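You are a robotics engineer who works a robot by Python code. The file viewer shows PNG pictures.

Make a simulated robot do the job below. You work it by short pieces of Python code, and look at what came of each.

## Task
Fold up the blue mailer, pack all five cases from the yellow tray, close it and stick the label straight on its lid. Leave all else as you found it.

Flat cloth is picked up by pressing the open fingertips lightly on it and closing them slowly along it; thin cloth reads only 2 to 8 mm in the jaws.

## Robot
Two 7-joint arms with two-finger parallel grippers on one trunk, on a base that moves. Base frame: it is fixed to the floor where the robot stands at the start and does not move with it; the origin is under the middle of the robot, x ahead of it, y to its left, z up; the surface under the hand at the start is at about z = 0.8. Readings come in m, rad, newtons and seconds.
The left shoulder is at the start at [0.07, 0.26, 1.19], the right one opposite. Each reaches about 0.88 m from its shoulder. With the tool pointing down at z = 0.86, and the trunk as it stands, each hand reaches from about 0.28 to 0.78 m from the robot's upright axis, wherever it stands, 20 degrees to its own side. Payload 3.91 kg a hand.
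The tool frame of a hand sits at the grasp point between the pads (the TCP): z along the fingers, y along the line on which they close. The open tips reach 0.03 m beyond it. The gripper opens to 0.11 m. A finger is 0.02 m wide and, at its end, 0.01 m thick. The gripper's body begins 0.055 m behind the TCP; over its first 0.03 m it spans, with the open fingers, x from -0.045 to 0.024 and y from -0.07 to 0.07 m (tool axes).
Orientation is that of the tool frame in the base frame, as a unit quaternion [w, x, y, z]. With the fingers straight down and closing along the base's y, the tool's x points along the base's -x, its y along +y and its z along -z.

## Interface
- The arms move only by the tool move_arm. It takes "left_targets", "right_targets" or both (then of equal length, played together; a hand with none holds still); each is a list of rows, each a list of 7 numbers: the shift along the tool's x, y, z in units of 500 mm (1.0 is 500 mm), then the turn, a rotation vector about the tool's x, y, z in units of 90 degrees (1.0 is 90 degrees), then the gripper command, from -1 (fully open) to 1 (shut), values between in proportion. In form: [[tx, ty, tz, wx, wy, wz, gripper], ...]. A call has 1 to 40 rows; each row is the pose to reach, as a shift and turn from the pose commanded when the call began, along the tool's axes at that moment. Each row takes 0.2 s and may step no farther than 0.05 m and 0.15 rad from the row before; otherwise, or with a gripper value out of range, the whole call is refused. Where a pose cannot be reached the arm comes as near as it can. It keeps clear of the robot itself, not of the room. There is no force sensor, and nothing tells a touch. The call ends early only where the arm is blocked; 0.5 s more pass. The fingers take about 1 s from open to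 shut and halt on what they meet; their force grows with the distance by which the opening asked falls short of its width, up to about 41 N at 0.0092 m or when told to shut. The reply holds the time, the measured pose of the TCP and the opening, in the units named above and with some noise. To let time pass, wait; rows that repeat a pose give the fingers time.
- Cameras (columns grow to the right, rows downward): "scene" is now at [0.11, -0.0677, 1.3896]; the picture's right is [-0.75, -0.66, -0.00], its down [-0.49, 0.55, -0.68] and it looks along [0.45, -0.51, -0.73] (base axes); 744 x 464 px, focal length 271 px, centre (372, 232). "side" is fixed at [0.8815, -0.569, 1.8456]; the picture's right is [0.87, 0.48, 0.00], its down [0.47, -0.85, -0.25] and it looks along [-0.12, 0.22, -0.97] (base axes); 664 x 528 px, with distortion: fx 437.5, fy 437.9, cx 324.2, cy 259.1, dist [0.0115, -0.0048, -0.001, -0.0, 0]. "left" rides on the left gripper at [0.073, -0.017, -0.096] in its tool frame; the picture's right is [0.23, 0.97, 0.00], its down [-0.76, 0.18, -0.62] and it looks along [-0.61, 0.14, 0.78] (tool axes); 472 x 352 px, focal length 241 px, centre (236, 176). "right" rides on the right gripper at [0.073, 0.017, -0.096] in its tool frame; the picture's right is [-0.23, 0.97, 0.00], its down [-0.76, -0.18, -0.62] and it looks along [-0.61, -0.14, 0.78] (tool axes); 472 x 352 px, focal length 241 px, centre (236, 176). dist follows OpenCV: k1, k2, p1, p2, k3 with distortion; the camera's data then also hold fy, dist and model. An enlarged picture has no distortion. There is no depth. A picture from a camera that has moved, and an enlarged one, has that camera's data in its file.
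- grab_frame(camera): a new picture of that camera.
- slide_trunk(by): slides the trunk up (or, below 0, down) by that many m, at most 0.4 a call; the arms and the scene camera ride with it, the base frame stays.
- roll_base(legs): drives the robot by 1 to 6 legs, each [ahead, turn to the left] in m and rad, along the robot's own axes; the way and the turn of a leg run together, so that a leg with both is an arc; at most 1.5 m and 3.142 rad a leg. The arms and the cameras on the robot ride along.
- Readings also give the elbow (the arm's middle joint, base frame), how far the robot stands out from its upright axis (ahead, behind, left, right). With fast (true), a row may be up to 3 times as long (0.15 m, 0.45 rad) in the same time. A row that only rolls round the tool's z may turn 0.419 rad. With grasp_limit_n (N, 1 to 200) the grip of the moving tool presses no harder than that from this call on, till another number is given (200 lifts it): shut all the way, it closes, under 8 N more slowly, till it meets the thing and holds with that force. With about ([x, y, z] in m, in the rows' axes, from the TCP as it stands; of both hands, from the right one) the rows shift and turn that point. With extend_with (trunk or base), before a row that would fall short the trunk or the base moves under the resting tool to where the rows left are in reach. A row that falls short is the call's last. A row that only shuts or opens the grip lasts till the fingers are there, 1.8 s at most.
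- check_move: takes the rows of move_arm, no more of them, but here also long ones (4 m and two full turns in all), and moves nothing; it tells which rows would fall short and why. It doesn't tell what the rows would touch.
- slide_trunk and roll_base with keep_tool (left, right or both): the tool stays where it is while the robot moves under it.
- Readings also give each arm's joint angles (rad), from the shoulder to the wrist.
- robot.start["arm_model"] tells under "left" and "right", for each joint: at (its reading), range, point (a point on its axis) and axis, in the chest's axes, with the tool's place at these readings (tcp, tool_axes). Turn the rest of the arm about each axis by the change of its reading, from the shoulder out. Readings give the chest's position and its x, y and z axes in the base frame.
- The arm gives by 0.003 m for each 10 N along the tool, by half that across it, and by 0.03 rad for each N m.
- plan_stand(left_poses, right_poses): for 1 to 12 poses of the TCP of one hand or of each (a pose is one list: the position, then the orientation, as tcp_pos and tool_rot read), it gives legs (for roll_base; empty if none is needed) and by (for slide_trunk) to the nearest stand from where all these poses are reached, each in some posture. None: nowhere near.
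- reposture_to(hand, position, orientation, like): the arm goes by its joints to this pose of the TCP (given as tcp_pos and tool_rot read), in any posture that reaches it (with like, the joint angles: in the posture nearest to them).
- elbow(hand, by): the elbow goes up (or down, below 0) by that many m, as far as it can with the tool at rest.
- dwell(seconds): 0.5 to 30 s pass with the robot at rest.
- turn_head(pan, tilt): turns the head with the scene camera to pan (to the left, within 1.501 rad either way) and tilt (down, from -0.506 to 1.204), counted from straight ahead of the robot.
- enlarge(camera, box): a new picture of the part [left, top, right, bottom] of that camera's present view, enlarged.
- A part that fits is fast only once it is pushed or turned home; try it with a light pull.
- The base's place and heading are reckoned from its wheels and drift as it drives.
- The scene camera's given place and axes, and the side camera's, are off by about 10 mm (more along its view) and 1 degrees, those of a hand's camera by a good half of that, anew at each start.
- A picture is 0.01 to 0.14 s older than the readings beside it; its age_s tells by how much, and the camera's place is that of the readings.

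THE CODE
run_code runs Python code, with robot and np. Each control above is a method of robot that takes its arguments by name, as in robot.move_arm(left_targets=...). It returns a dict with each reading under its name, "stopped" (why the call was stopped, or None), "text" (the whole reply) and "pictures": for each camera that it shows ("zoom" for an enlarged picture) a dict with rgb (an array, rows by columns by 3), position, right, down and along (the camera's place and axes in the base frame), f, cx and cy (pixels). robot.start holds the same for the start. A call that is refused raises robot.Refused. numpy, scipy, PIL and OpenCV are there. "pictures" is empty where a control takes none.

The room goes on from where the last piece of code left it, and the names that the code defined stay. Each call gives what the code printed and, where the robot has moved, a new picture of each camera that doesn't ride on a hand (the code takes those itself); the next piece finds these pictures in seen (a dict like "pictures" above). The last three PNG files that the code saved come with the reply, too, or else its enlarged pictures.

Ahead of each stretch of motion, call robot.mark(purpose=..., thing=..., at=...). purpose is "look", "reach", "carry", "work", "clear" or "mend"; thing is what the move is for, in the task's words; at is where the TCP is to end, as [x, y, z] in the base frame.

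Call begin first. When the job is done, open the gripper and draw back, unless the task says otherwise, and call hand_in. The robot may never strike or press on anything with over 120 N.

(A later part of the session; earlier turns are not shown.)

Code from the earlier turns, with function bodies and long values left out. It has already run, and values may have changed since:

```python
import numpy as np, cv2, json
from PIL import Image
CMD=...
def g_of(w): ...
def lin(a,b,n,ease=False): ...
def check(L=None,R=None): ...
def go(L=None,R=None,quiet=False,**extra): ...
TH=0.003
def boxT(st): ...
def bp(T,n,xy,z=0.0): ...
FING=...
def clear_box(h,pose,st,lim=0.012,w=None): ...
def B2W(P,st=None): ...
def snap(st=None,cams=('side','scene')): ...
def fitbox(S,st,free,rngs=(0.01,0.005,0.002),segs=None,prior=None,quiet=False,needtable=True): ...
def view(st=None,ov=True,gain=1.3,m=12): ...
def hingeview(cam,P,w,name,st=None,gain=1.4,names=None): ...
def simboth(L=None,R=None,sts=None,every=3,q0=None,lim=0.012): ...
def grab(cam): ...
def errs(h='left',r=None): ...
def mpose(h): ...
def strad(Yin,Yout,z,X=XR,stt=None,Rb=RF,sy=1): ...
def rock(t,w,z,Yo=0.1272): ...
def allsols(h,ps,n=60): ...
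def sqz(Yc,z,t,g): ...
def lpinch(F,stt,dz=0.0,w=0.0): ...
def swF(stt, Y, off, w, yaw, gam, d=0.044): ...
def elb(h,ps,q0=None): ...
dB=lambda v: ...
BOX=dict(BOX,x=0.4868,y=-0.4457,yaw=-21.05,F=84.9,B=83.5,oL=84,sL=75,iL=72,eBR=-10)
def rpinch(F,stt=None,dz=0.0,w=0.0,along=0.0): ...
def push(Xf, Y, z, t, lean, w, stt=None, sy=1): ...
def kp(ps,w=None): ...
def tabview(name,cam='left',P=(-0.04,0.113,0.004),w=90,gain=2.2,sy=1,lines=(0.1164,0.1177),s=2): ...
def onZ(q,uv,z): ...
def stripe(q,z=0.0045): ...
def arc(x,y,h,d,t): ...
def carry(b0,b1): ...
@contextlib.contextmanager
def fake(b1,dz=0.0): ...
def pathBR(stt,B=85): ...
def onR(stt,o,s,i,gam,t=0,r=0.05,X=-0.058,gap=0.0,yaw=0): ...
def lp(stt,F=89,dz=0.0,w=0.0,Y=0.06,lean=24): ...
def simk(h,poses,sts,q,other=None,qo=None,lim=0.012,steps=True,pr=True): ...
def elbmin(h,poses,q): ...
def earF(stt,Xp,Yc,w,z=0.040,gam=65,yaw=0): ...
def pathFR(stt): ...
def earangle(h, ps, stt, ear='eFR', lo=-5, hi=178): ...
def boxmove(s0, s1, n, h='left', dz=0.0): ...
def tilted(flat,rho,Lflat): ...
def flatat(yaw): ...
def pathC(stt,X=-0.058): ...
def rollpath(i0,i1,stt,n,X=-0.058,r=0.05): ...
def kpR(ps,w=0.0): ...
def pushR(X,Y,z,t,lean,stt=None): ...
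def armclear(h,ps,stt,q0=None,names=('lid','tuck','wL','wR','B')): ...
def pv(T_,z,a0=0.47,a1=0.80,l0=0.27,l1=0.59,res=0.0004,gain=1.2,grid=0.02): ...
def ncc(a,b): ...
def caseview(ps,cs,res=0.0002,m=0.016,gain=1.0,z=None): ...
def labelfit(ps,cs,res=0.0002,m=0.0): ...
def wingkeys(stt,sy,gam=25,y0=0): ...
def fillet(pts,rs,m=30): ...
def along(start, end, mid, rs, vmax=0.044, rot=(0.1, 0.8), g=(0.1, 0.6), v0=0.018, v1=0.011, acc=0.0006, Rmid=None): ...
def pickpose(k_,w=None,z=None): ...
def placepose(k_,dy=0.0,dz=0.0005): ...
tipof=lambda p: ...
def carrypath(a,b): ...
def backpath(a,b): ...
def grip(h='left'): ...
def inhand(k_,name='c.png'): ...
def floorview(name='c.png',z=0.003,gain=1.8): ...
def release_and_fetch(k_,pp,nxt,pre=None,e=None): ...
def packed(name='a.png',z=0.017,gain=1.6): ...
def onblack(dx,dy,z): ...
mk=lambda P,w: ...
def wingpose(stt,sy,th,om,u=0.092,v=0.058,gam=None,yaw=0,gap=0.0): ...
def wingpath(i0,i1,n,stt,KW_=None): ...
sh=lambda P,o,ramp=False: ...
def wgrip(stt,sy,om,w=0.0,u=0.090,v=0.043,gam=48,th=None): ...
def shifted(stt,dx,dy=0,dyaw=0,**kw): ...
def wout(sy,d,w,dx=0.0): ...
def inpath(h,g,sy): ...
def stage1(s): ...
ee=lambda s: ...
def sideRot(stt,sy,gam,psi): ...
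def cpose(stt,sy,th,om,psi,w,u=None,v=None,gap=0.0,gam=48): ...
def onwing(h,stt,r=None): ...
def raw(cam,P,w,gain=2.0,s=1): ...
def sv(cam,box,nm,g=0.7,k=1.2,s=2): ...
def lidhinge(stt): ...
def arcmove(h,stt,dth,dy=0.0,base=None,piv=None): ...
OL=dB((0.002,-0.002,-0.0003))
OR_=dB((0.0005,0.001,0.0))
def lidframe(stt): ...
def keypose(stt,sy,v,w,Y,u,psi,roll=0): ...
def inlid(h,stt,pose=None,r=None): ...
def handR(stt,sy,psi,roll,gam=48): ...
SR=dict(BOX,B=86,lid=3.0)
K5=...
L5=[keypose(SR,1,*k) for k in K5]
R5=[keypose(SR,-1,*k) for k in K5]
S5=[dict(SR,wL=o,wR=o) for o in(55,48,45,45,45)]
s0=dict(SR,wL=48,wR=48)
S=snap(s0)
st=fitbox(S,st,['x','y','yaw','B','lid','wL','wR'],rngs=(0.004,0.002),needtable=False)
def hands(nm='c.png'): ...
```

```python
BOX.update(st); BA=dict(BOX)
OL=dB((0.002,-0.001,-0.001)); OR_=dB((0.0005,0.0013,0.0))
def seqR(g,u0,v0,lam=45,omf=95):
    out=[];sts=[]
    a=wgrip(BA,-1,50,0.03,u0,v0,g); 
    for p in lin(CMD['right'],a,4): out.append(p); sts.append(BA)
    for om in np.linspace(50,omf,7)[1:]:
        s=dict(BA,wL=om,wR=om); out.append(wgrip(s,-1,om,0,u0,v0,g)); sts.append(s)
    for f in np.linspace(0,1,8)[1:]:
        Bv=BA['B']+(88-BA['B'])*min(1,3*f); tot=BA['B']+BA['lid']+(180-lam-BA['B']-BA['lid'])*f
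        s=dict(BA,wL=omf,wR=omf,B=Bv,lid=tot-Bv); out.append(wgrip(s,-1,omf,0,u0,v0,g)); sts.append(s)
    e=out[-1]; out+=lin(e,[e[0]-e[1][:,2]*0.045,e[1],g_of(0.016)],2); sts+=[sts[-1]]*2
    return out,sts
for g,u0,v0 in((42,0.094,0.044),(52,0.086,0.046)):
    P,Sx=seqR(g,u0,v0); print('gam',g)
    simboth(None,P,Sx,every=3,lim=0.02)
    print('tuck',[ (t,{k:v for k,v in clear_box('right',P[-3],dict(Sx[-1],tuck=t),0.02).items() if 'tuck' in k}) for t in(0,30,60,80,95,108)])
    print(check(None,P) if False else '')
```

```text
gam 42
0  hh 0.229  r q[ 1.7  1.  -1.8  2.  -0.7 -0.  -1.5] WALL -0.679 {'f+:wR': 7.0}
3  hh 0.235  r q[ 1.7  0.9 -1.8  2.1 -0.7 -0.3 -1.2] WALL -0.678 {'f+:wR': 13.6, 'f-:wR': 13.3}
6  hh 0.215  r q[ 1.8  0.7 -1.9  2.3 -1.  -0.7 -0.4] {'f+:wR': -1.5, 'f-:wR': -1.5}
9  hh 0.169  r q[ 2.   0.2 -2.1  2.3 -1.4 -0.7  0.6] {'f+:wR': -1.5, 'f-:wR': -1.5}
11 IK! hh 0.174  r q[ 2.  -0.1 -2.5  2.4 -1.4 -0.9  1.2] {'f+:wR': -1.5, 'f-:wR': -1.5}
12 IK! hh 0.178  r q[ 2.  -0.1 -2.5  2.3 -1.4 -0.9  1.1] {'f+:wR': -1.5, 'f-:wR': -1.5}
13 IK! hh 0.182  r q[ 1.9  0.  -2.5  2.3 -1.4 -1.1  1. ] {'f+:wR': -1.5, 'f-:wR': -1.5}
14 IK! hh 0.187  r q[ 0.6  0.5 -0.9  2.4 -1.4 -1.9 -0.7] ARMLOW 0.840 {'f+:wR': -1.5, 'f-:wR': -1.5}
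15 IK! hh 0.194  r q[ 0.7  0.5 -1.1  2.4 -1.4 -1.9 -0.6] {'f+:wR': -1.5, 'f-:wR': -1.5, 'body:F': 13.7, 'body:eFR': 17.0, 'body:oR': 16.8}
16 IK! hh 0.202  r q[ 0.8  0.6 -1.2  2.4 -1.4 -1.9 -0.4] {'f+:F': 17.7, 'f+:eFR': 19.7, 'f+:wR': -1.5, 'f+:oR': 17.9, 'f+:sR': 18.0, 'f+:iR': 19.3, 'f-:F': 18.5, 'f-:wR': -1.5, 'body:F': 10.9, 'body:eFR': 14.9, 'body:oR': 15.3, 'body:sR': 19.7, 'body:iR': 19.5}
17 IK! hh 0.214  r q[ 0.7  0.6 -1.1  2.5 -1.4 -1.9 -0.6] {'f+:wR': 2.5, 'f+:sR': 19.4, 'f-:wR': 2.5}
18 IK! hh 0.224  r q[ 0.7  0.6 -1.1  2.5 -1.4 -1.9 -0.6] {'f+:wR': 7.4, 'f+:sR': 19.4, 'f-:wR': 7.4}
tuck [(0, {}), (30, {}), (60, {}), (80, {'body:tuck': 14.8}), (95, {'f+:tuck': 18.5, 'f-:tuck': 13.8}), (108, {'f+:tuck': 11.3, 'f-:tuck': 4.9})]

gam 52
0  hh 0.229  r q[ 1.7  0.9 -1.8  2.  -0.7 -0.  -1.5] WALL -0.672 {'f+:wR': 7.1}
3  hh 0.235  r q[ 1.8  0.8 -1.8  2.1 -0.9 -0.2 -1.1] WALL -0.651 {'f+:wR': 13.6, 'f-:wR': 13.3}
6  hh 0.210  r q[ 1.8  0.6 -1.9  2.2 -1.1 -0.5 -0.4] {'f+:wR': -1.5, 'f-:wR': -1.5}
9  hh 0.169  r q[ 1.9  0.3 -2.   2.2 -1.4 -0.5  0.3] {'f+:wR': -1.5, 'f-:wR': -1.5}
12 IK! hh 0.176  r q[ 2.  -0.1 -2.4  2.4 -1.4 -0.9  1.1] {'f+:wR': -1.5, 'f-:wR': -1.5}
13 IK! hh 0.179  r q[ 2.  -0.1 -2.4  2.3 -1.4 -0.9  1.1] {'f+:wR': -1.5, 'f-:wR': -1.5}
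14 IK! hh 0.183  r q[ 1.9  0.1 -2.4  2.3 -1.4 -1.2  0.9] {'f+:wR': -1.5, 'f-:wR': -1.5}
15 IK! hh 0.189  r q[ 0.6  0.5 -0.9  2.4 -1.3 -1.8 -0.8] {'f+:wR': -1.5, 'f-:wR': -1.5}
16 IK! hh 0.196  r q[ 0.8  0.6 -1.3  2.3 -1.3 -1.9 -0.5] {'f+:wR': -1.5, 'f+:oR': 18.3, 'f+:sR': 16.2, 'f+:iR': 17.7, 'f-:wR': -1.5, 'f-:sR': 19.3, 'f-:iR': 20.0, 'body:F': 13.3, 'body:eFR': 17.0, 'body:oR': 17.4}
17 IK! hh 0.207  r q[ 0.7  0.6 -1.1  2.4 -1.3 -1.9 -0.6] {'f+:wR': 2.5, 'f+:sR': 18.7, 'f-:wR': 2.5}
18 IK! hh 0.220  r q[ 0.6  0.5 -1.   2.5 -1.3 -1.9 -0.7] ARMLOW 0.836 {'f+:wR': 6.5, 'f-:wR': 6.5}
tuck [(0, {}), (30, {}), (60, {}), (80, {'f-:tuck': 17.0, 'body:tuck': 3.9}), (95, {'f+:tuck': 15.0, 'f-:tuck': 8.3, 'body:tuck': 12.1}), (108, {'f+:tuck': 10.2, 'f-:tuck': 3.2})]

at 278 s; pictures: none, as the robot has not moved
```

```python
def padpose(stt,sy,om,u,v,psi,roll,w,gap=0.0):
    n='wL' if sy>0 else 'wR'; s2=dict(stt,wL=om,wR=om); T=boxT(s2); P=bp(T,n,(0.1595+u,sy*(0.114+v)),-TH/2-gap)[0]
    R=handR(stt,sy,psi,roll)
    return [P-R@np.array([-sy*0.0097,w/2+0.0003,0.0297]),R,g_of(w)],s2
UP,VP=0.101,0.034
K6=[(50.5,0,0.001),(58,0,0),(68,0,0),(78,0,0),(87,0.5,0),(94,2,0),(97,5,0),(98,8,0)]
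P6=[[padpose(dict(BA,lid=BA['lid']+d),sy,om,UP,VP,28,0,0.05,gp) for sy in(1,-1)] for om,d,gp in K6]
L6=[a[0] for a,b in P6]; R6=[b[0] for a,b in P6]; S6=[b[1] for a,b in P6]
q6=simboth(L6,R6,S6,every=1,lim=0.02)
def lidstate(base,lam):
    tot=180-lam; Bv=min(88,base['B']+max(0,tot-95.7)*0.2); return dict(base,B=Bv,lid=tot-Bv)
P7=[[padpose(lidstate(BA,lam),sy,om,UP,VP,28,ro,0.05) for sy in(1,-1)] for lam,om,ro in((80,98,1),(72,98,4),(63,98,8),(54,97,12),(46,96,15),(41,95,17),(38,94,18))]
L7=[a[0] for a,b in P7]; R7=[b[0] for a,b in P7]; S7=[b[1] for a,b in P7]
q7=simboth(L7,R7,S7,every=1,lim=0.02,q0=q6)
```

```text
0  hh 0.218  l q[ 1.7  0.7 -1.7  2.  -0.8 -0.2  1.8] {'f+:wL': 0.6} r q[ 1.7  0.9 -1.8  2.  -0.7  0.  -1.6] WALL -0.673 {'f+:wR': 0.6}
1  hh 0.210  l q[ 1.7  0.7 -1.7  2.  -0.8 -0.2  1.8] {'f+:wL': -0.5} r q[ 1.7  0.9 -1.8  2.  -0.7  0.  -1.5] WALL -0.672 {'f+:wR': -0.5}
2  hh 0.199  l q[ 1.7  0.7 -1.7  2.1 -0.8 -0.2  1.8] {'f+:wL': -0.5} r q[ 1.7  0.9 -1.8  2.  -0.7  0.  -1.5] WALL -0.670 {'f+:wR': -0.5}
3  hh 0.188  l q[ 1.7  0.7 -1.7  2.1 -0.8 -0.2  1.8] {'f+:wL': -0.5} r q[ 1.7  0.9 -1.8  2.1 -0.7  0.  -1.5] WALL -0.667 {'f+:wR': -0.5}
4  hh 0.177  l q[ 1.7  0.6 -1.7  2.1 -0.8 -0.2  1.9] {'f+:wL': -0.5, 'f-:wL': 18.6} r q[ 1.7  0.9 -1.8  2.1 -0.7 -0.  -1.5] WALL -0.665 {'f+:wR': -0.5, 'f-:wR': 18.6}
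5  hh 0.169  l q[ 1.7  0.6 -1.7  2.1 -0.8 -0.2  1.9] {'f+:wL': -0.5, 'f-:wL': 17.3} r q[ 1.7  0.9 -1.8  2.1 -0.7 -0.  -1.5] WALL -0.663 {'f+:wR': -0.5, 'f-:wR': 17.3}
6  hh 0.165  l q[ 1.7  0.6 -1.7  2.1 -0.8 -0.2  1.9] {'f+:wL': -0.5, 'f-:wL': 16.2} r q[ 1.7  0.9 -1.8  2.1 -0.7 -0.  -1.5] WALL -0.664 {'f+:wR': -0.5, 'f-:wR': 16.2}
7  hh 0.164  l q[ 1.7  0.6 -1.7  2.1 -0.8 -0.2  1.9] {'f+:wL': -0.5, 'f-:wL': 15.3} r q[ 1.7  0.9 -1.8  2.1 -0.7 -0.1 -1.5] WALL -0.665 {'f+:wR': -0.5, 'f-:wR': 15.3}
0  hh 0.164  l q[ 1.6  0.6 -1.7  2.1 -0.8 -0.3  1.9] {'f+:wL': -0.5, 'f-:wL': 14.2} r q[ 1.7  0.9 -1.8  2.1 -0.7 -0.1 -1.5] WALL -0.669 {'f+:wR': -0.5, 'f-:wR': 14.2}
1  hh 0.164  l q[ 1.6  0.6 -1.7  2.2 -0.8 -0.4  1.9] {'f+:wL': -0.5, 'f-:wL': 12.1} r q[ 1.7  0.9 -1.8  2.2 -0.6 -0.2 -1.5] WALL -0.676 {'f+:wR': -0.5, 'f-:wR': 12.1}
2  hh 0.164  l q[ 1.6  0.6 -1.7  2.3 -0.7 -0.6  1.8] {'f+:wL': -0.5, 'f-:wL': 10.4} r q[ 1.6  1.  -1.8  2.3 -0.6 -0.3 -1.6] WALL -0.684 {'f+:wR': -0.5, 'f-:wR': 10.4}
3  hh 0.165  l q[ 1.5  0.7 -1.7  2.3 -0.7 -0.7  1.7] ENV 0.054 {'f+:wL': -0.5, 'f-:wL': 9.6} r q[ 1.5  1.  -1.8  2.3 -0.5 -0.4 -1.7] WALL -0.691 {'f+:wR': -0.5, 'f-:wR': 9.6, 'cam:tuck': 19.5}
4  hh 0.166  l q[ 1.4  0.7 -1.7  2.3 -0.6 -0.8  1.6] ENV 0.038 {'f+:wL': -0.5, 'f-:wL': 9.2} r q[ 1.5  1.  -1.8  2.4 -0.4 -0.5 -1.9] WALL -0.695 {'f+:wR': -0.5, 'f-:wR': 9.2, 'cam:tuck': 18.2}
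5  hh 0.168  l q[ 1.3  0.7 -1.7  2.4 -0.6 -0.8  1.5] ENV 0.027 {'f+:wL': -0.5, 'f-:F': 17.3, 'f-:wL': 9.1} r q[ 1.4  1.  -1.8  2.4 -0.3 -0.5 -2. ] WALL -0.698 {'f+:wR': -0.5, 'f-:F': 17.3, 'f-:wR': 9.1, 'cam:tuck': 19.7}
6  hh 0.169  l q[ 1.3  0.7 -1.7  2.4 -0.5 -0.9  1.4] ENV 0.021 {'f+:wL': -0.5, 'f+:sL': 18.8, 'f-:F': 12.2, 'f-:wL': 9.1, 'f-:sL': 15.5, 'f-:iL': 15.5} r q[ 1.4  1.  -1.8  2.4 -0.3 -0.6 -2. ] WALL -0.700 {'f+:wR': -0.5, 'f+:sR': 18.8, 'f-:F': 12.2, 'f-:wR': 9.1, 'f-:sR': 15.5, 'f-:iR': 15.5}
at 278 s; pictures: none, as the robot has not moved
```

```python
robot.mark(purpose='work',thing='fold the side wings of the mailer lid inward',at=list(map(float,R6[-1][0])))
go(sh(L6,OL),sh(R6,OR_))
s0=dict(S6[-1],lid=BA['lid']+5)
S=snap(s0); st=fitbox(S,s0,['lid'],rngs=(0.025,0.012,0.005),needtable=False); st=fitbox(S,st,['x','y','yaw','B','lid','wR'],rngs=(0.004,0.002),needtable=False)
for h in CMD: print(h,inlid(h,st),onwing(h,st).tolist())
view(st,m=20,gain=1.5); hands()
```

```text
t 279.9 stopped None chest [0.0806, -0.0717, 1.192] out [0.56, 0.284, 0.527, 0.61]
left p [ 0.5968 -0.1289  0.9925] err mm [-1.9  1.8  0.8] rot [-0.2 -0.1  0.1] w 0.0499 q [ 1.64  0.64 -1.68  2.11 -0.8  -0.25  1.89] elbow(a,l,z) [0.49  0.412] 1.2136
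right p [ 0.5389 -0.3678  0.9937] err mm [-1.4 -1.   1. ] rot [ 0.3 -0.  -0. ] w 0.0506 q [ 1.72  0.9  -1.79  2.11 -0.7  -0.05 -1.48] elbow(a,l,z) [ 0.426 -0.59 ] 1.2246
n {'F': 40, 'tuck': 61, 'eFL': 6, 'eBR': 5, 'eFR': 3, 'wR': 19, 'iR': 10, 'wL': 5, 'iL': 1} med mm 0.38 {'lid': 1.2879}
n {'F': 41, 'tuck': 60, 'eFL': 6, 'eBR': 4, 'eFR': 2, 'wR': 7, 'iR': 8, 'wL': 5} med mm 0.31 {'x': 0.5596, 'y': -0.246, 'yaw': -13.6804, 'B': 88.3884, 'lid': -3.1255, 'wR': 101.2788}
left [[93.3, 110.1, 48.1], [89.6, 86.5, 91.9]] [[93.6, 48.2, 1.3], [94.3, 38.8, 4.8], [89.9, 94.8, -16.0], [89.2, 104.2, -19.4]]
right [[94.4, 110.7, 47.7], [90.9, 87.0, 92.3]] [[94.7, 47.5, 4.6], [95.4, 37.9, 7.4], [91.2, 95.8, -9.9], [90.5, 105.4, -12.8]]
at 280 s; pictures: scene, side, a.png, b.png, c.png
```

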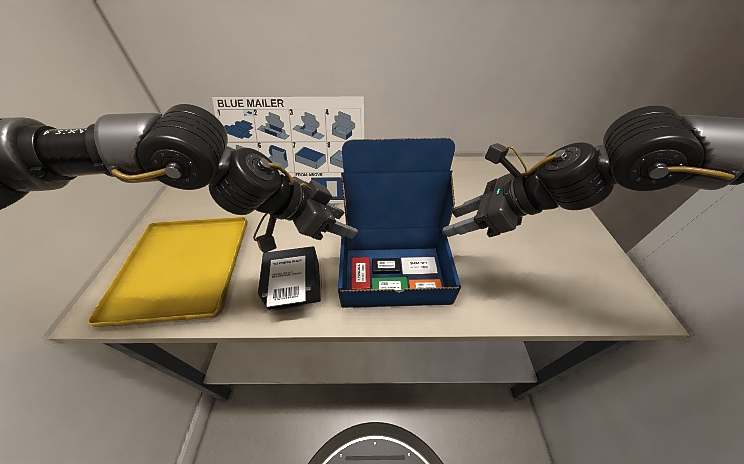

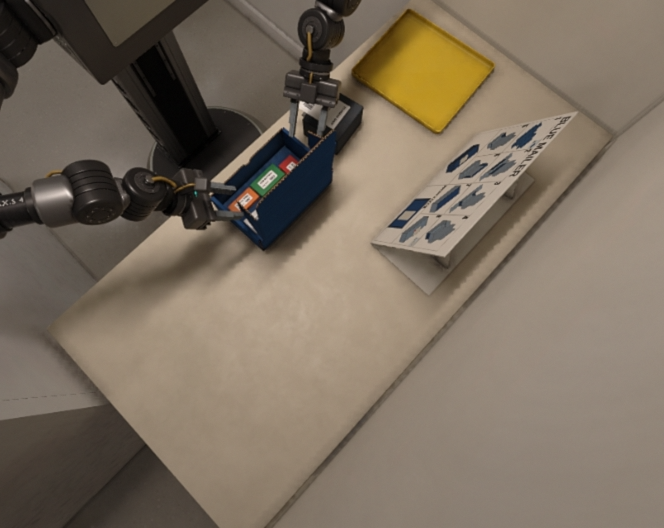

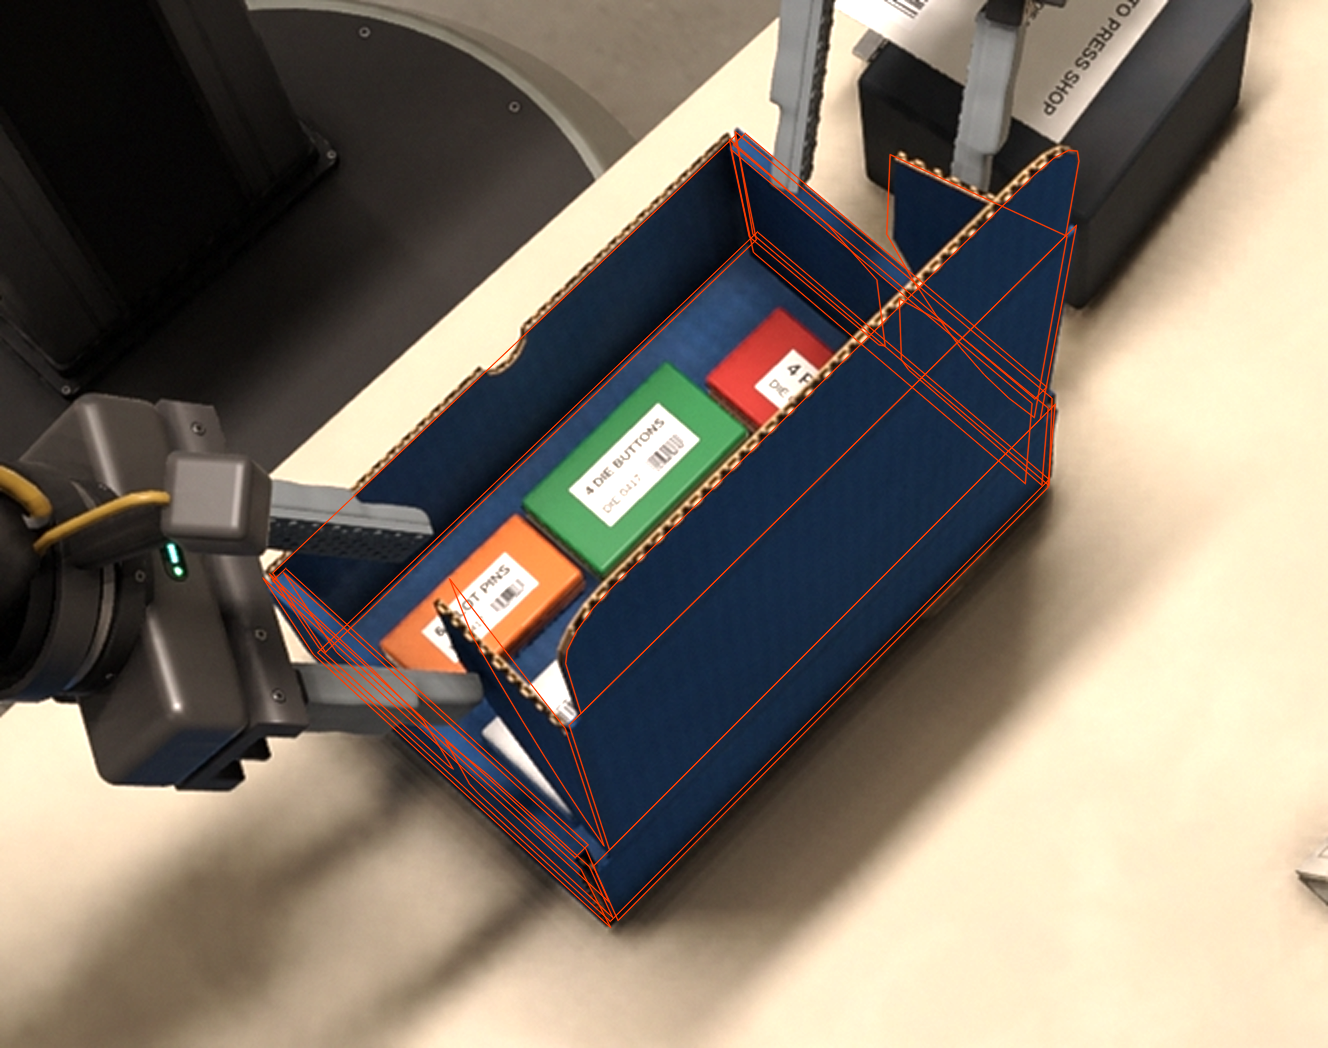

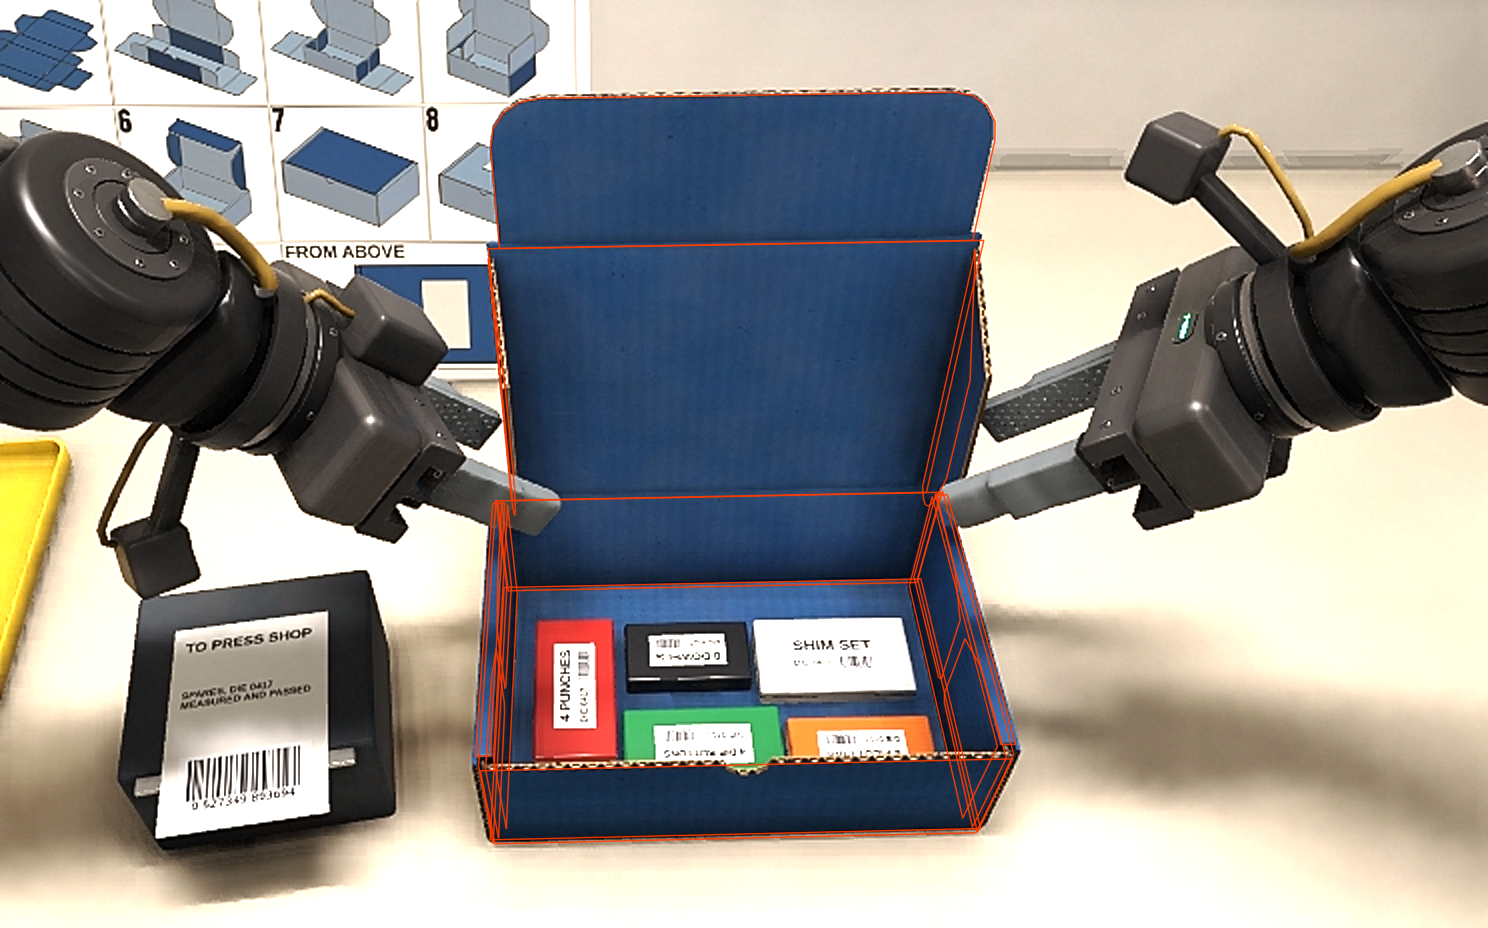

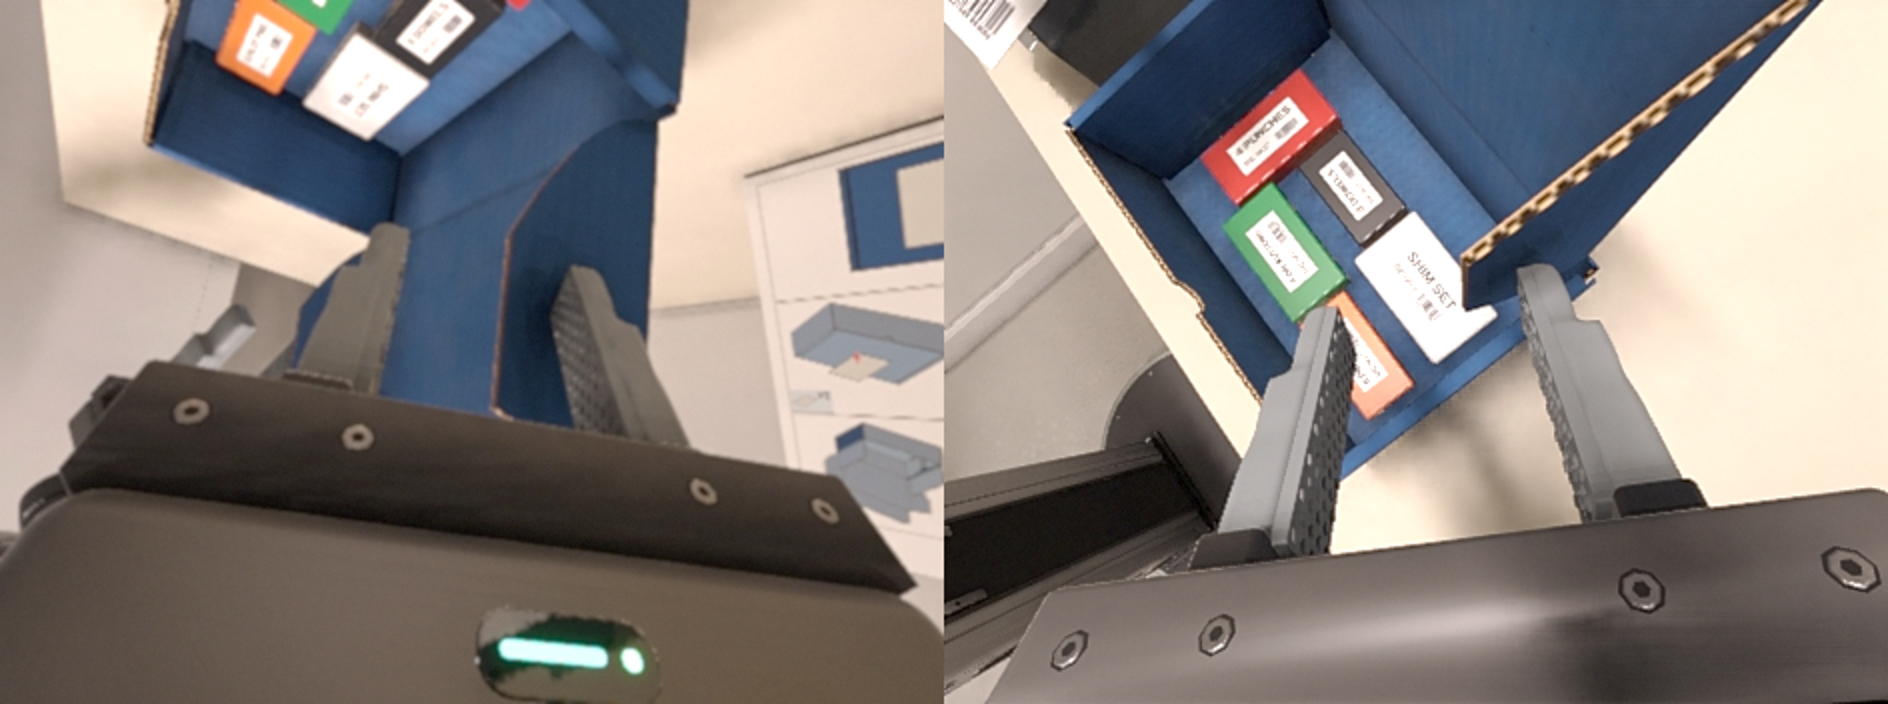

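```python
s0=dict(BA,B=84,lid=1.5,wL=96,wR=96)
st=fitbox(S,s0,['x','y','yaw','lid','wR'],rngs=(0.004,0.002),needtable=False)
st=fitbox(S,st,['x','y','yaw','B','lid','wR'],rngs=(0.003,0.002),needtable=False)
for h in CMD: print(h,inlid(h,st),onwing(h,st).tolist())
hingeview('scene',B2W((0.085,0.0,0.10)),150,'a.png',st,2.2,['B','lid'])
hingeview('side',B2W((0.07,-0.11,0.12)),90,'b.png',st,2.0,['B','lid','wR','eBR','oR']);
hingeview('side',B2W((0.07,0.11,0.14)),90,'c.png',st,2.0,['B','lid','wL','eBL','oL']);
```

```text
n {'F': 41, 'tuck': 64, 'eFL': 6, 'eBR': 4, 'eFR': 1, 'wR': 18, 'iR': 8, 'eBL': 1} med mm 0.28 {'x': 0.5595, 'y': -0.2464, 'yaw': -13.6442, 'lid': 2.7763, 'wR': 94.9183}
n {'F': 42, 'tuck': 58, 'eBL': 1, 'eFL': 6, 'eBR': 4, 'eFR': 2, 'wR': 15, 'iR': 8} med mm 0.33 {'x': 0.5595, 'y': -0.2463, 'yaw': -13.7079, 'B': 87.3036, 'lid': -1.6728, 'wR': 95.7221}
left [[93.5, 110.5, 49.0], [90.1, 86.8, 92.8]] [[93.8, 49.1, 0.1], [94.5, 39.9, 3.9], [90.4, 95.2, -18.8], [89.7, 104.4, -22.6]]
right [[94.7, 110.3, 48.6], [91.4, 86.7, 93.2]] [[95.0, 48.7, -0.3], [95.6, 39.5, 3.4], [91.7, 95.4, -19.4], [91.1, 104.7, -23.2]]
at 280 s; pictures: a.png, b.png, c.png
```

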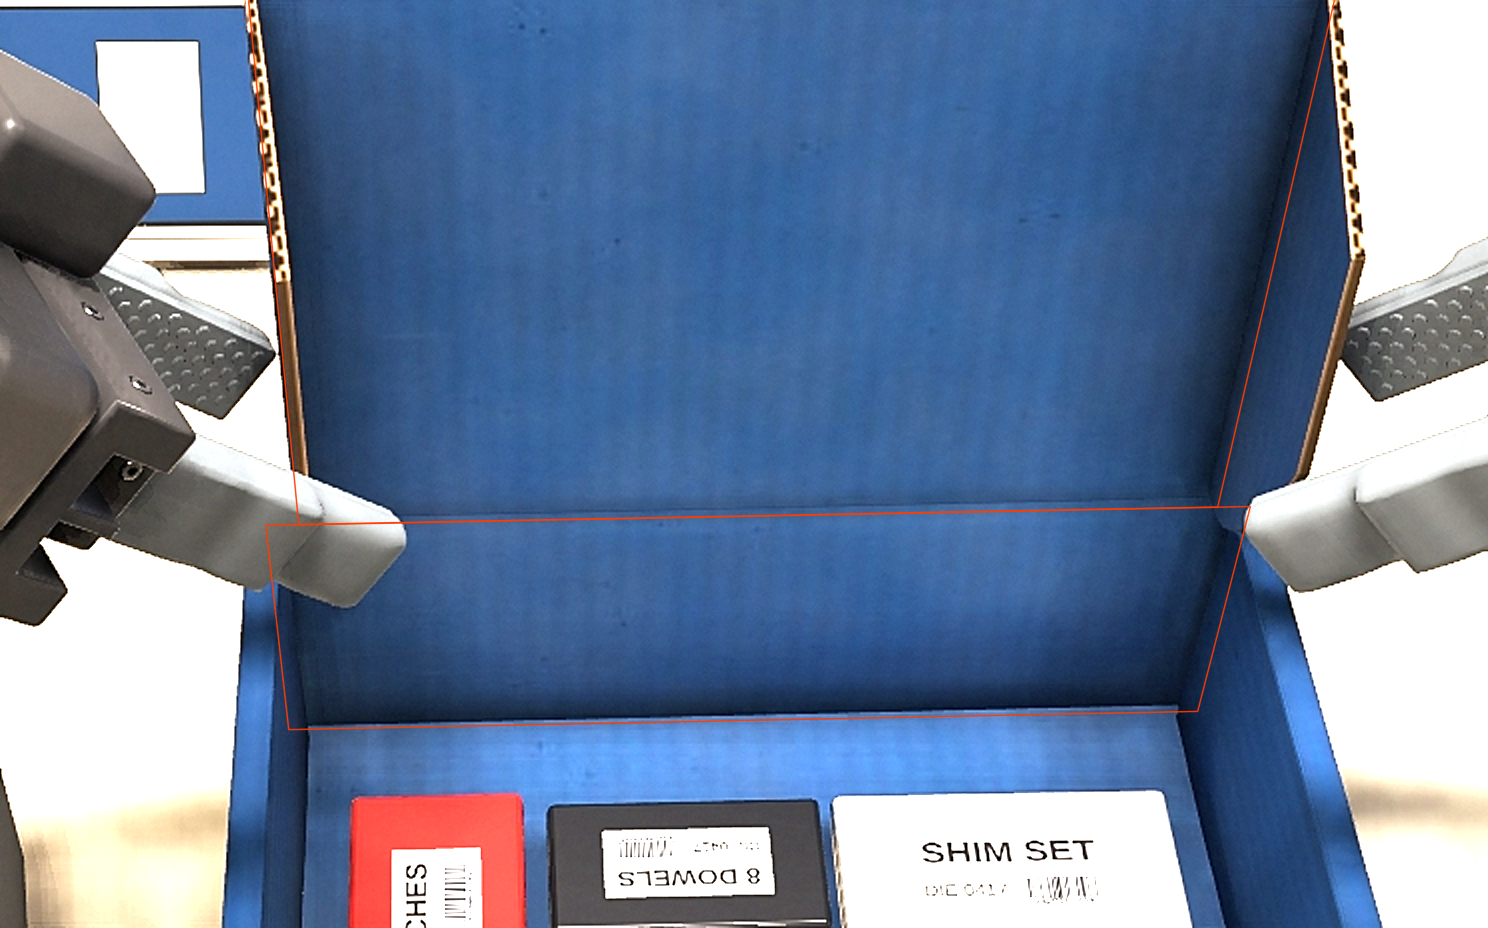

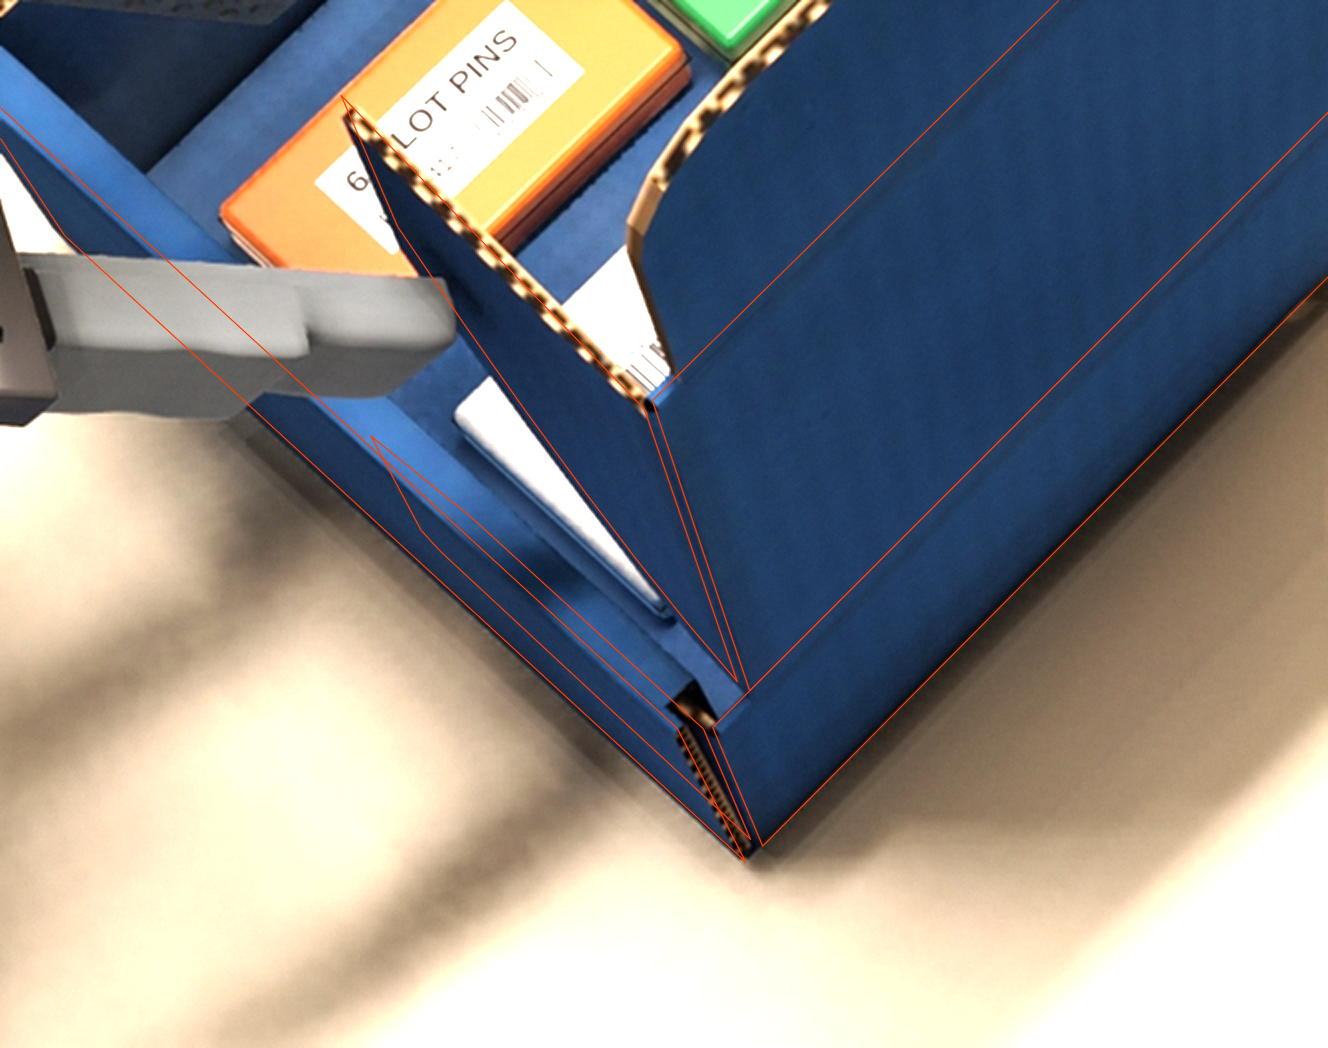

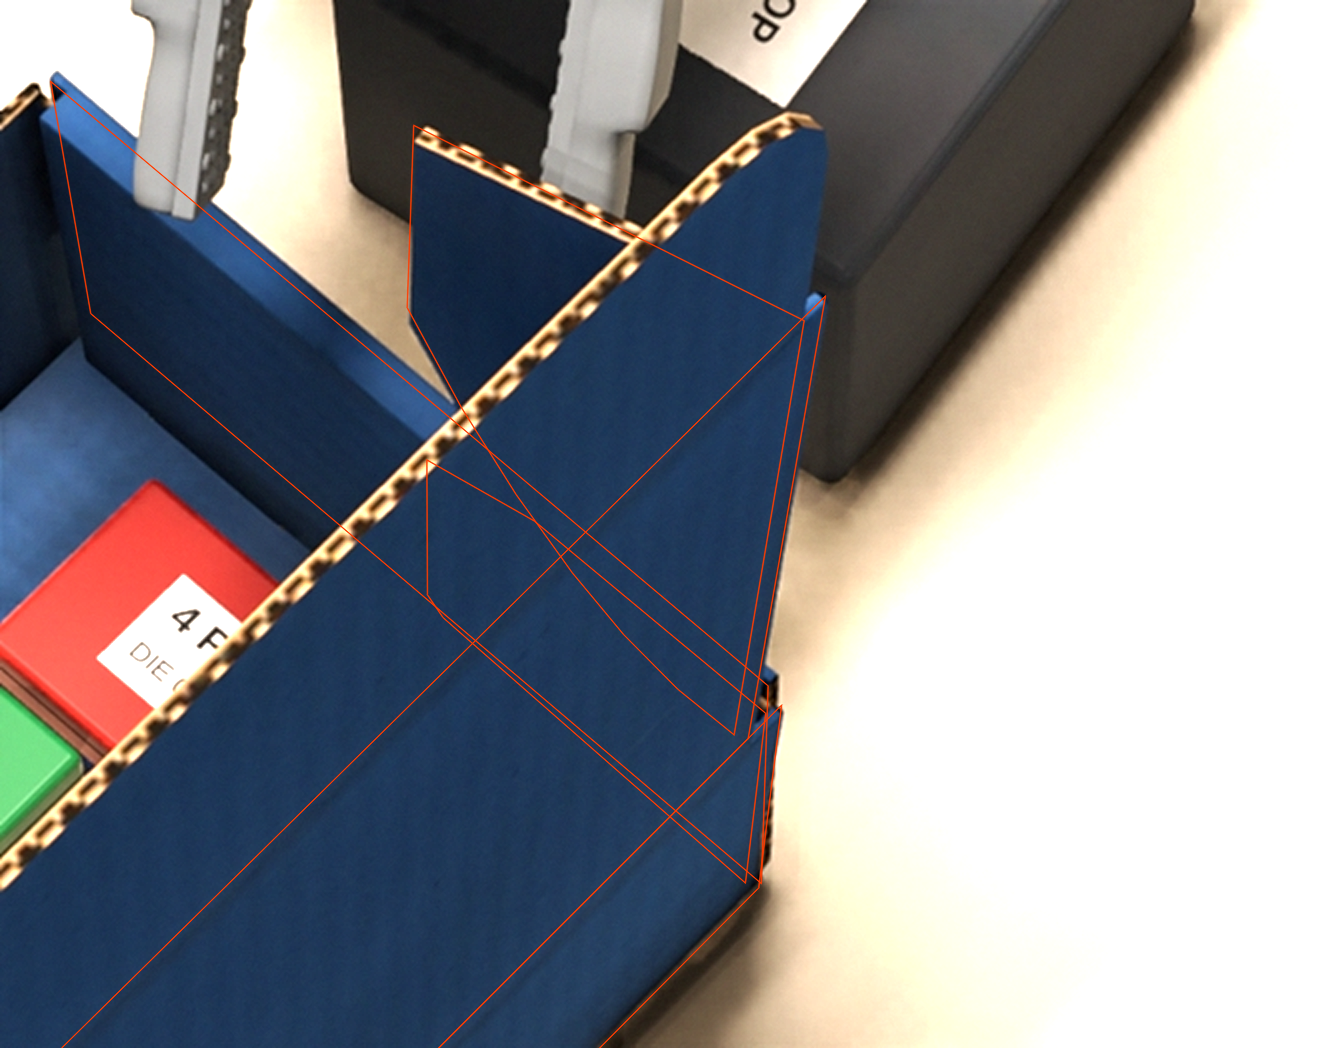

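```python
st.update(B=86.5,lid=-0.6); BOX.update(st); BB=dict(BOX)
for h in CMD: print(h,inlid(h,BB),errs(h))
OL=dB((0.002,-0.0015,-0.001)); OR_=dB((0.001,0.001,-0.0003))
K8=np.array([[0.046,0.049,0.1100,0.097,20],[0.043,0.046,0.1100,0.101,12],[0.040,0.040,0.1100,0.104,4],[0.037,0.028,0.1102,0.107,-3],[0.034,0.014,0.1108,0.110,-4],[0.031,0.012,0.1140,0.112,1],[0.013,0.030,0.1190,0.113,3],[-0.002,0.045,0.1205,0.113,3],[-0.012,0.055,0.1205,0.113,3]])
L8=[keypose(BB,1,*k) for k in K8]; R8=[keypose(BB,-1,*k) for k in K8]
S8=[dict(BB,wL=o,wR=o) for o in(96.5,97,98,98,98,92.5,88,87,87)]
q8=simboth(L8,R8,S8,every=1,lim=0.02)
for p in R8: print(inlid('right',BB,p))
def hookpose(stt,sy,om,u,psi,roll,w,gap=0.0,gam=48):
    s2=dict(stt,wL=om,wR=om); H,eu,ey,ev=lidframe(s2); R=handR(stt,sy,psi,roll,gam); T=boxT(s2); n='wL' if sy>0 else 'wR'
    nw=-T[n][0][:,2]; Pw=bp(T,n,(0.26,sy*0.16),-TH/2)[0]
    A=R@np.array([-sy*0.01,w/2,0.03]); Fp=(FING*[1,-1,1]-[0,w/2,0])@R.T; Rp=(FING+[0,w/2,0])@R.T
    m=np.ones(len(Rp),bool); vv=0.0
    for it in range(3):
        M=np.array([eu,nw,ev]); b=np.array([eu@(H-A)+u,nw@Pw-(Fp@nw).min(),ev@H-TH/2-gap-(Rp[m]@ev).max() if it else ev@(H-A)-TH/2])
        p=np.linalg.solve(M,b); m=sy*((Rp+p-H)@ey)<0.1145
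    return [p,R,g_of(w)],s2
K9=[(180-BB['B']-BB['lid'],92,-4,0,0.054,0.008),(180-BB['B']-BB['lid'],96,-11,0,0.050,0.002),(88,96.5,-12,2,0.048,0),(80,96.5,-12,6,0.048,0),(72,96.5,-12,10,0.048,0),(64,96.5,-12,14,0.048,0),(56,96.5,-12,18,0.048,0),(48,96,-12,22,0.048,0),(41,95,-12,26,0.048,0),(37,94,-12,28,0.048,0)]
def lidstate(base,lam):
    tot=180-lam; t0=base['B']+base['lid']; Bv=min(max(89.5,base['B']),base['B']+(tot-t0)*0.4); return dict(base,B=Bv,lid=tot-Bv)
P9=[[hookpose(lidstate(BB,lam),sy,om,0.113-max(0,(88-lam)-ro)*0.0003,psi,ro,w,gp) for sy in(1,-1)] for lam,om,psi,ro,w,gp in K9]
L9=[a[0] for a,b in P9]; R9=[b[0] for a,b in P9]; S9=[b[1] for a,b in P9]
q9=simboth(L9,R9,S9,every=1,lim=0.015,q0=q8)
for p,s in zip(R9,S9): print(inlid('right',s,p))
```

```text
left [[93.7, 110.5, 49.7], [90.5, 86.8, 93.5]] [279.9   -2.25   1.26   0.81  -0.15  -0.13   0.1 ]
right [[94.9, 110.3, 49.2], [91.8, 86.7, 93.8]] [279.9   -1.09  -1.31   1.01   0.29   0.04  -0.04]
0  hh 0.180  l q[ 1.6  0.7 -1.7  2.  -0.8 -0.1  1.7] {'f+:wL': -0.3} r q[ 1.7  0.9 -1.8  2.  -0.7  0.1 -1.6] WALL -0.665 {'f+:wR': -0.3}
1  hh 0.197  l q[ 1.6  0.7 -1.7  1.9 -0.8  0.1  1.5] {'f+:wL': -0.2, 'f-:wL': 19.9} r q[ 1.7  0.9 -1.8  1.9 -0.7  0.3 -1.8] WALL -0.659 {'f+:wR': -0.2, 'f-:wR': 19.9}
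2  hh 0.213  l q[ 1.7  0.6 -1.7  1.8 -0.8  0.2  1.4] {'f+:wL': -0.6, 'f-:wL': 11.3} r q[ 1.8  0.8 -1.8  1.8 -0.7  0.4 -1.9] {'f+:wR': -0.6, 'f-:wR': 11.3}
3  hh 0.219  l q[ 1.7  0.6 -1.7  1.7 -0.8  0.4  1.2] {'f+:wL': -1.4, 'f-:wL': 5.2} r q[ 1.8  0.8 -1.9  1.7 -0.8  0.6 -2.1] {'f+:wR': -1.4, 'f-:wR': 5.2}
4  hh 0.220  l q[ 1.7  0.6 -1.7  1.7 -0.8  0.4  1.2] {'f+:wL': -1.5, 'f-:wL': 3.0} r q[ 1.8  0.7 -1.9  1.6 -0.8  0.6 -2.1] {'f+:wR': -1.5, 'f-:wR': 3.0}
5  hh 0.227  l q[ 1.7  0.6 -1.7  1.7 -0.8  0.4  1.3] {'f+:lid': 19.5, 'f+:wL': -0.4, 'f-:wL': 0.1} r q[ 1.8  0.8 -1.8  1.7 -0.8  0.5 -2. ] {'f+:lid': 19.5, 'f+:wR': -0.4, 'f-:wR': 0.1}
6  hh 0.234  l q[ 1.7  0.6 -1.7  1.7 -0.8  0.3  1.3] {'f+:lid': 4.9, 'f+:wL': 3.0, 'f-:wL': -0.5} r q[ 1.8  0.8 -1.8  1.7 -0.8  0.5 -2. ] {'f+:lid': 4.9, 'f+:wR': 3.0, 'f-:wR': -0.5}
7  hh 0.235  l q[ 1.7  0.6 -1.7  1.7 -0.8  0.4  1.3] {'f+:lid': 5.7, 'f+:wL': 5.3, 'f-:wL': -0.7} r q[ 1.8  0.8 -1.8  1.6 -0.8  0.5 -2. ] {'f+:lid': 5.7, 'f+:wR': 5.3, 'f-:wR': -0.7}
8  hh 0.234  l q[ 1.7  0.6 -1.7  1.6 -0.8  0.4  1.3] {'f+:lid': 11.9, 'f+:wL': 12.9, 'f-:wL': -1.2} r q[ 1.8  0.8 -1.9  1.6 -0.8  0.6 -2. ] {'f+:lid': 11.9, 'f+:wR': 12.9, 'f-:wR': -1.2}
[[97.0, 110.0, 46.0], [93.7, 93.2, 91.9]]
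[[101.0, 110.0, 43.0], [97.8, 100.4, 87.9]]
[[104.0, 110.0, 40.0], [101.1, 107.2, 79.8]]
[[107.0, 110.2, 37.0], [105.0, 111.7, 64.9]]
[[110.0, 110.8, 34.0], [109.0, 111.8, 47.9]]
[[112.0, 114.0, 31.0], [111.1, 113.8, 43.0]]
[[113.0, 119.0, 13.0], [110.9, 117.4, 42.9]]
[[113.0, 120.5, -2.0], [109.8, 118.1, 42.8]]
[[113.0, 120.5, -12.0], [109.1, 117.6, 42.8]]
0  hh 0.219  l q[ 1.7  0.5 -1.7  1.5 -0.8  0.5  1.1] {'f+:lid': 8.0, 'f+:wL': 9.5, 'f-:wL': 0.0} r q[ 1.8  0.7 -1.9  1.5 -0.8  0.7 -2.2] {'f+:lid': 8.0, 'f+:wR': 9.5, 'f-:wR': 0.0}
1  hh 0.199  l q[ 1.7  0.5 -1.8  1.5 -0.8  0.6  1. ] {'f+:lid': 2.0, 'f+:wL': 4.6, 'f-:wL': -0.0} r q[ 1.8  0.6 -1.9  1.4 -0.8  0.8 -2.3] {'f+:lid': 2.0, 'f+:wR': 4.6, 'f-:wR': 0.0}
2  hh 0.197  l q[ 1.7  0.5 -1.8  1.6 -0.8  0.5  1. ] {'f+:lid': -0.0, 'f+:wL': 3.8, 'f-:wL': -0.0} r q[ 1.8  0.7 -1.9  1.5 -0.8  0.7 -2.3] {'f+:lid': 0.0, 'f+:wR': 3.8, 'f-:wR': -0.0}
3  hh 0.197  l q[ 1.7  0.6 -1.7  1.7 -0.8  0.4  1.1] {'f+:lid': -0.0, 'f+:wL': 3.2, 'f-:wL': -0.0} r q[ 1.8  0.7 -1.9  1.7 -0.8  0.6 -2.3] {'f+:lid': -0.0, 'f+:wR': 3.2, 'f-:wR': -0.0}
4  hh 0.197  l q[ 1.7  0.6 -1.7  1.8 -0.8  0.3  1.1] {'f+:lid': -0.0, 'f+:wL': 2.4, 'f-:wL': -0.0} r q[ 1.8  0.8 -1.9  1.8 -0.7  0.5 -2.3] {'f+:lid': -0.0, 'f+:wR': 2.4, 'f-:wR': 0.0}
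5  hh 0.197  l q[ 1.7  0.6 -1.7  1.9 -0.7  0.2  1.1] {'f+:lid': 0.0, 'f+:wL': 1.6, 'f-:wL': 0.0} r q[ 1.8  0.8 -1.9  1.9 -0.7  0.4 -2.3] WALL -0.651 {'f+:lid': 0.0, 'f+:wR': 1.6, 'f-:wR': 0.0}
6  hh 0.197  l q[ 1.7  0.7 -1.8  2.  -0.7  0.1  1. ] {'f+:lid': 0.0, 'f+:wL': 1.4, 'f-:wL': 0.0} r q[ 1.8  0.9 -1.9  2.  -0.7  0.3 -2.3] WALL -0.662 {'f+:lid': 0.0, 'f+:wR': 1.4, 'f-:wR': 0.0}
7  hh 0.198  l q[ 1.6  0.7 -1.8  2.1 -0.7 -0.   1. ] {'f+:lid': 0.0, 'f+:wL': 1.5, 'f-:wL': -0.0} r q[ 1.7  0.9 -1.9  2.  -0.6  0.2 -2.3] WALL -0.671 {'f+:lid': 0.0, 'f+:wR': 1.5, 'f-:wR': 0.0}
8  hh 0.200  l q[ 1.6  0.7 -1.8  2.1 -0.6 -0.2  0.9] {'f+:lid': -0.3, 'f+:wL': 1.3, 'f-:wL': 0.0} r q[ 1.7  1.  -1.9  2.1 -0.6  0.1 -2.4] WALL -0.679 {'f+:lid': -0.3, 'f+:wR': 1.3, 'f-:wR': 0.0}
9  hh 0.201  l q[ 1.6  0.7 -1.8  2.1 -0.6 -0.2  0.9] {'f+:lid': 0.0, 'f+:wL': 1.2, 'f-:wL': -0.0} r q[ 1.7  1.  -1.9  2.1 -0.6  0.  -2.4] WALL -0.683 {'f+:lid': 0.0, 'f+:wR': 1.2, 'f-:wR': -0.0}
[[113.0, 110.2, -9.5], [109.1, 114.0, 44.2]]
[[113.0, 101.2, -3.5], [109.5, 110.7, 45.5]]
[[113.0, 100.4, -1.5], [113.0, 110.4, 45.5]]
[[112.4, 100.4, -1.5], [115.7, 110.4, 45.3]]
[[111.2, 100.4, -1.5], [117.7, 110.4, 45.0]]
[[110.0, 100.5, -1.5], [119.8, 110.5, 44.4]]
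[[108.8, 100.6, -2.1], [121.7, 110.6, 43.0]]
[[107.6, 101.2, -3.0], [123.7, 111.2, 41.2]]
[[106.7, 102.1, -3.3], [125.0, 112.0, 39.9]]
[[106.1, 102.8, -3.6], [125.9, 112.8, 38.9]]
at 280 s; pictures: none, as the robot has not moved
```

```python
robot.mark(purpose='mend',thing='hook a finger behind the mailer lid while the other holds its wing',at=list(map(float,R8[-1][0])))
go(sh(L8,OL),sh(R8,OR_))
s0=dict(S8[-1])
S=snap(s0); st=fitbox(S,s0,['lid','wR','wL'],rngs=(0.015,0.008,0.004),needtable=False); st=fitbox(S,st,['x','y','yaw','B','lid','wR','wL'],rngs=(0.003,0.002),needtable=False)
for h in CMD: print(h,inlid(h,st),onwing(h,st).tolist())
view(st,m=20,gain=1.5); hands()
```

```text
t 282.2 stopped None chest [0.0808, -0.0718, 1.192] out [0.642, 0.284, 0.52, 0.576]
left p [ 0.6684 -0.122   1.0064] err mm [-2.6  2.2 -0. ] rot [-0.3 -0.2 -0.3] w 0.0555 q [ 1.69  0.6  -1.72  1.64 -0.78  0.38  1.26] elbow(a,l,z) [0.494 0.399] 1.2246
right p [ 0.6005 -0.4068  1.0078] err mm [-0.7 -0.5  0.7] rot [ 0.2 -0.   0.3] w 0.0553 q [ 1.77  0.75 -1.87  1.59 -0.76  0.56 -2.04] elbow(a,l,z) [ 0.461 -0.544] 1.2401
n {'F': 36, 'tuck': 61, 'eBL': 1, 'eFL': 4, 'wL': 30, 'eBR': 4, 'eFR': 1, 'wR': 19, 'iR': 9, 'iL': 1} med mm 0.31 {'lid': -2.593, 'wR': 88.6684, 'wL': 89.1767}
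n {'F': 36, 'tuck': 62, 'eBL': 1, 'eFL': 4, 'wL': 31, 'eBR': 4, 'eFR': 1, 'wR': 19, 'iR': 10, 'iL': 1} med mm 0.26 {'x': 0.5597, 'y': -0.2463, 'yaw': -13.6711, 'B': 85.2806, 'lid': -0.8659, 'wR': 88.1867, 'wL': 89.1884}
left [[112.3, 120.2, -6.5], [106.7, 117.6, 48.7]] [[112.7, -6.4, 4.8], [113.7, -16.3, 5.4], [107.0, 48.7, 1.4], [106.0, 58.7, 0.8]]
right [[113.7, 120.1, -7.5], [108.3, 117.5, 47.5]] [[114.0, -7.3, 4.8], [114.9, -17.2, 5.6], [108.6, 47.6, 0.5], [107.7, 57.5, -0.3]]
at 282 s; pictures: scene, side, a.png, b.png, c.png
```

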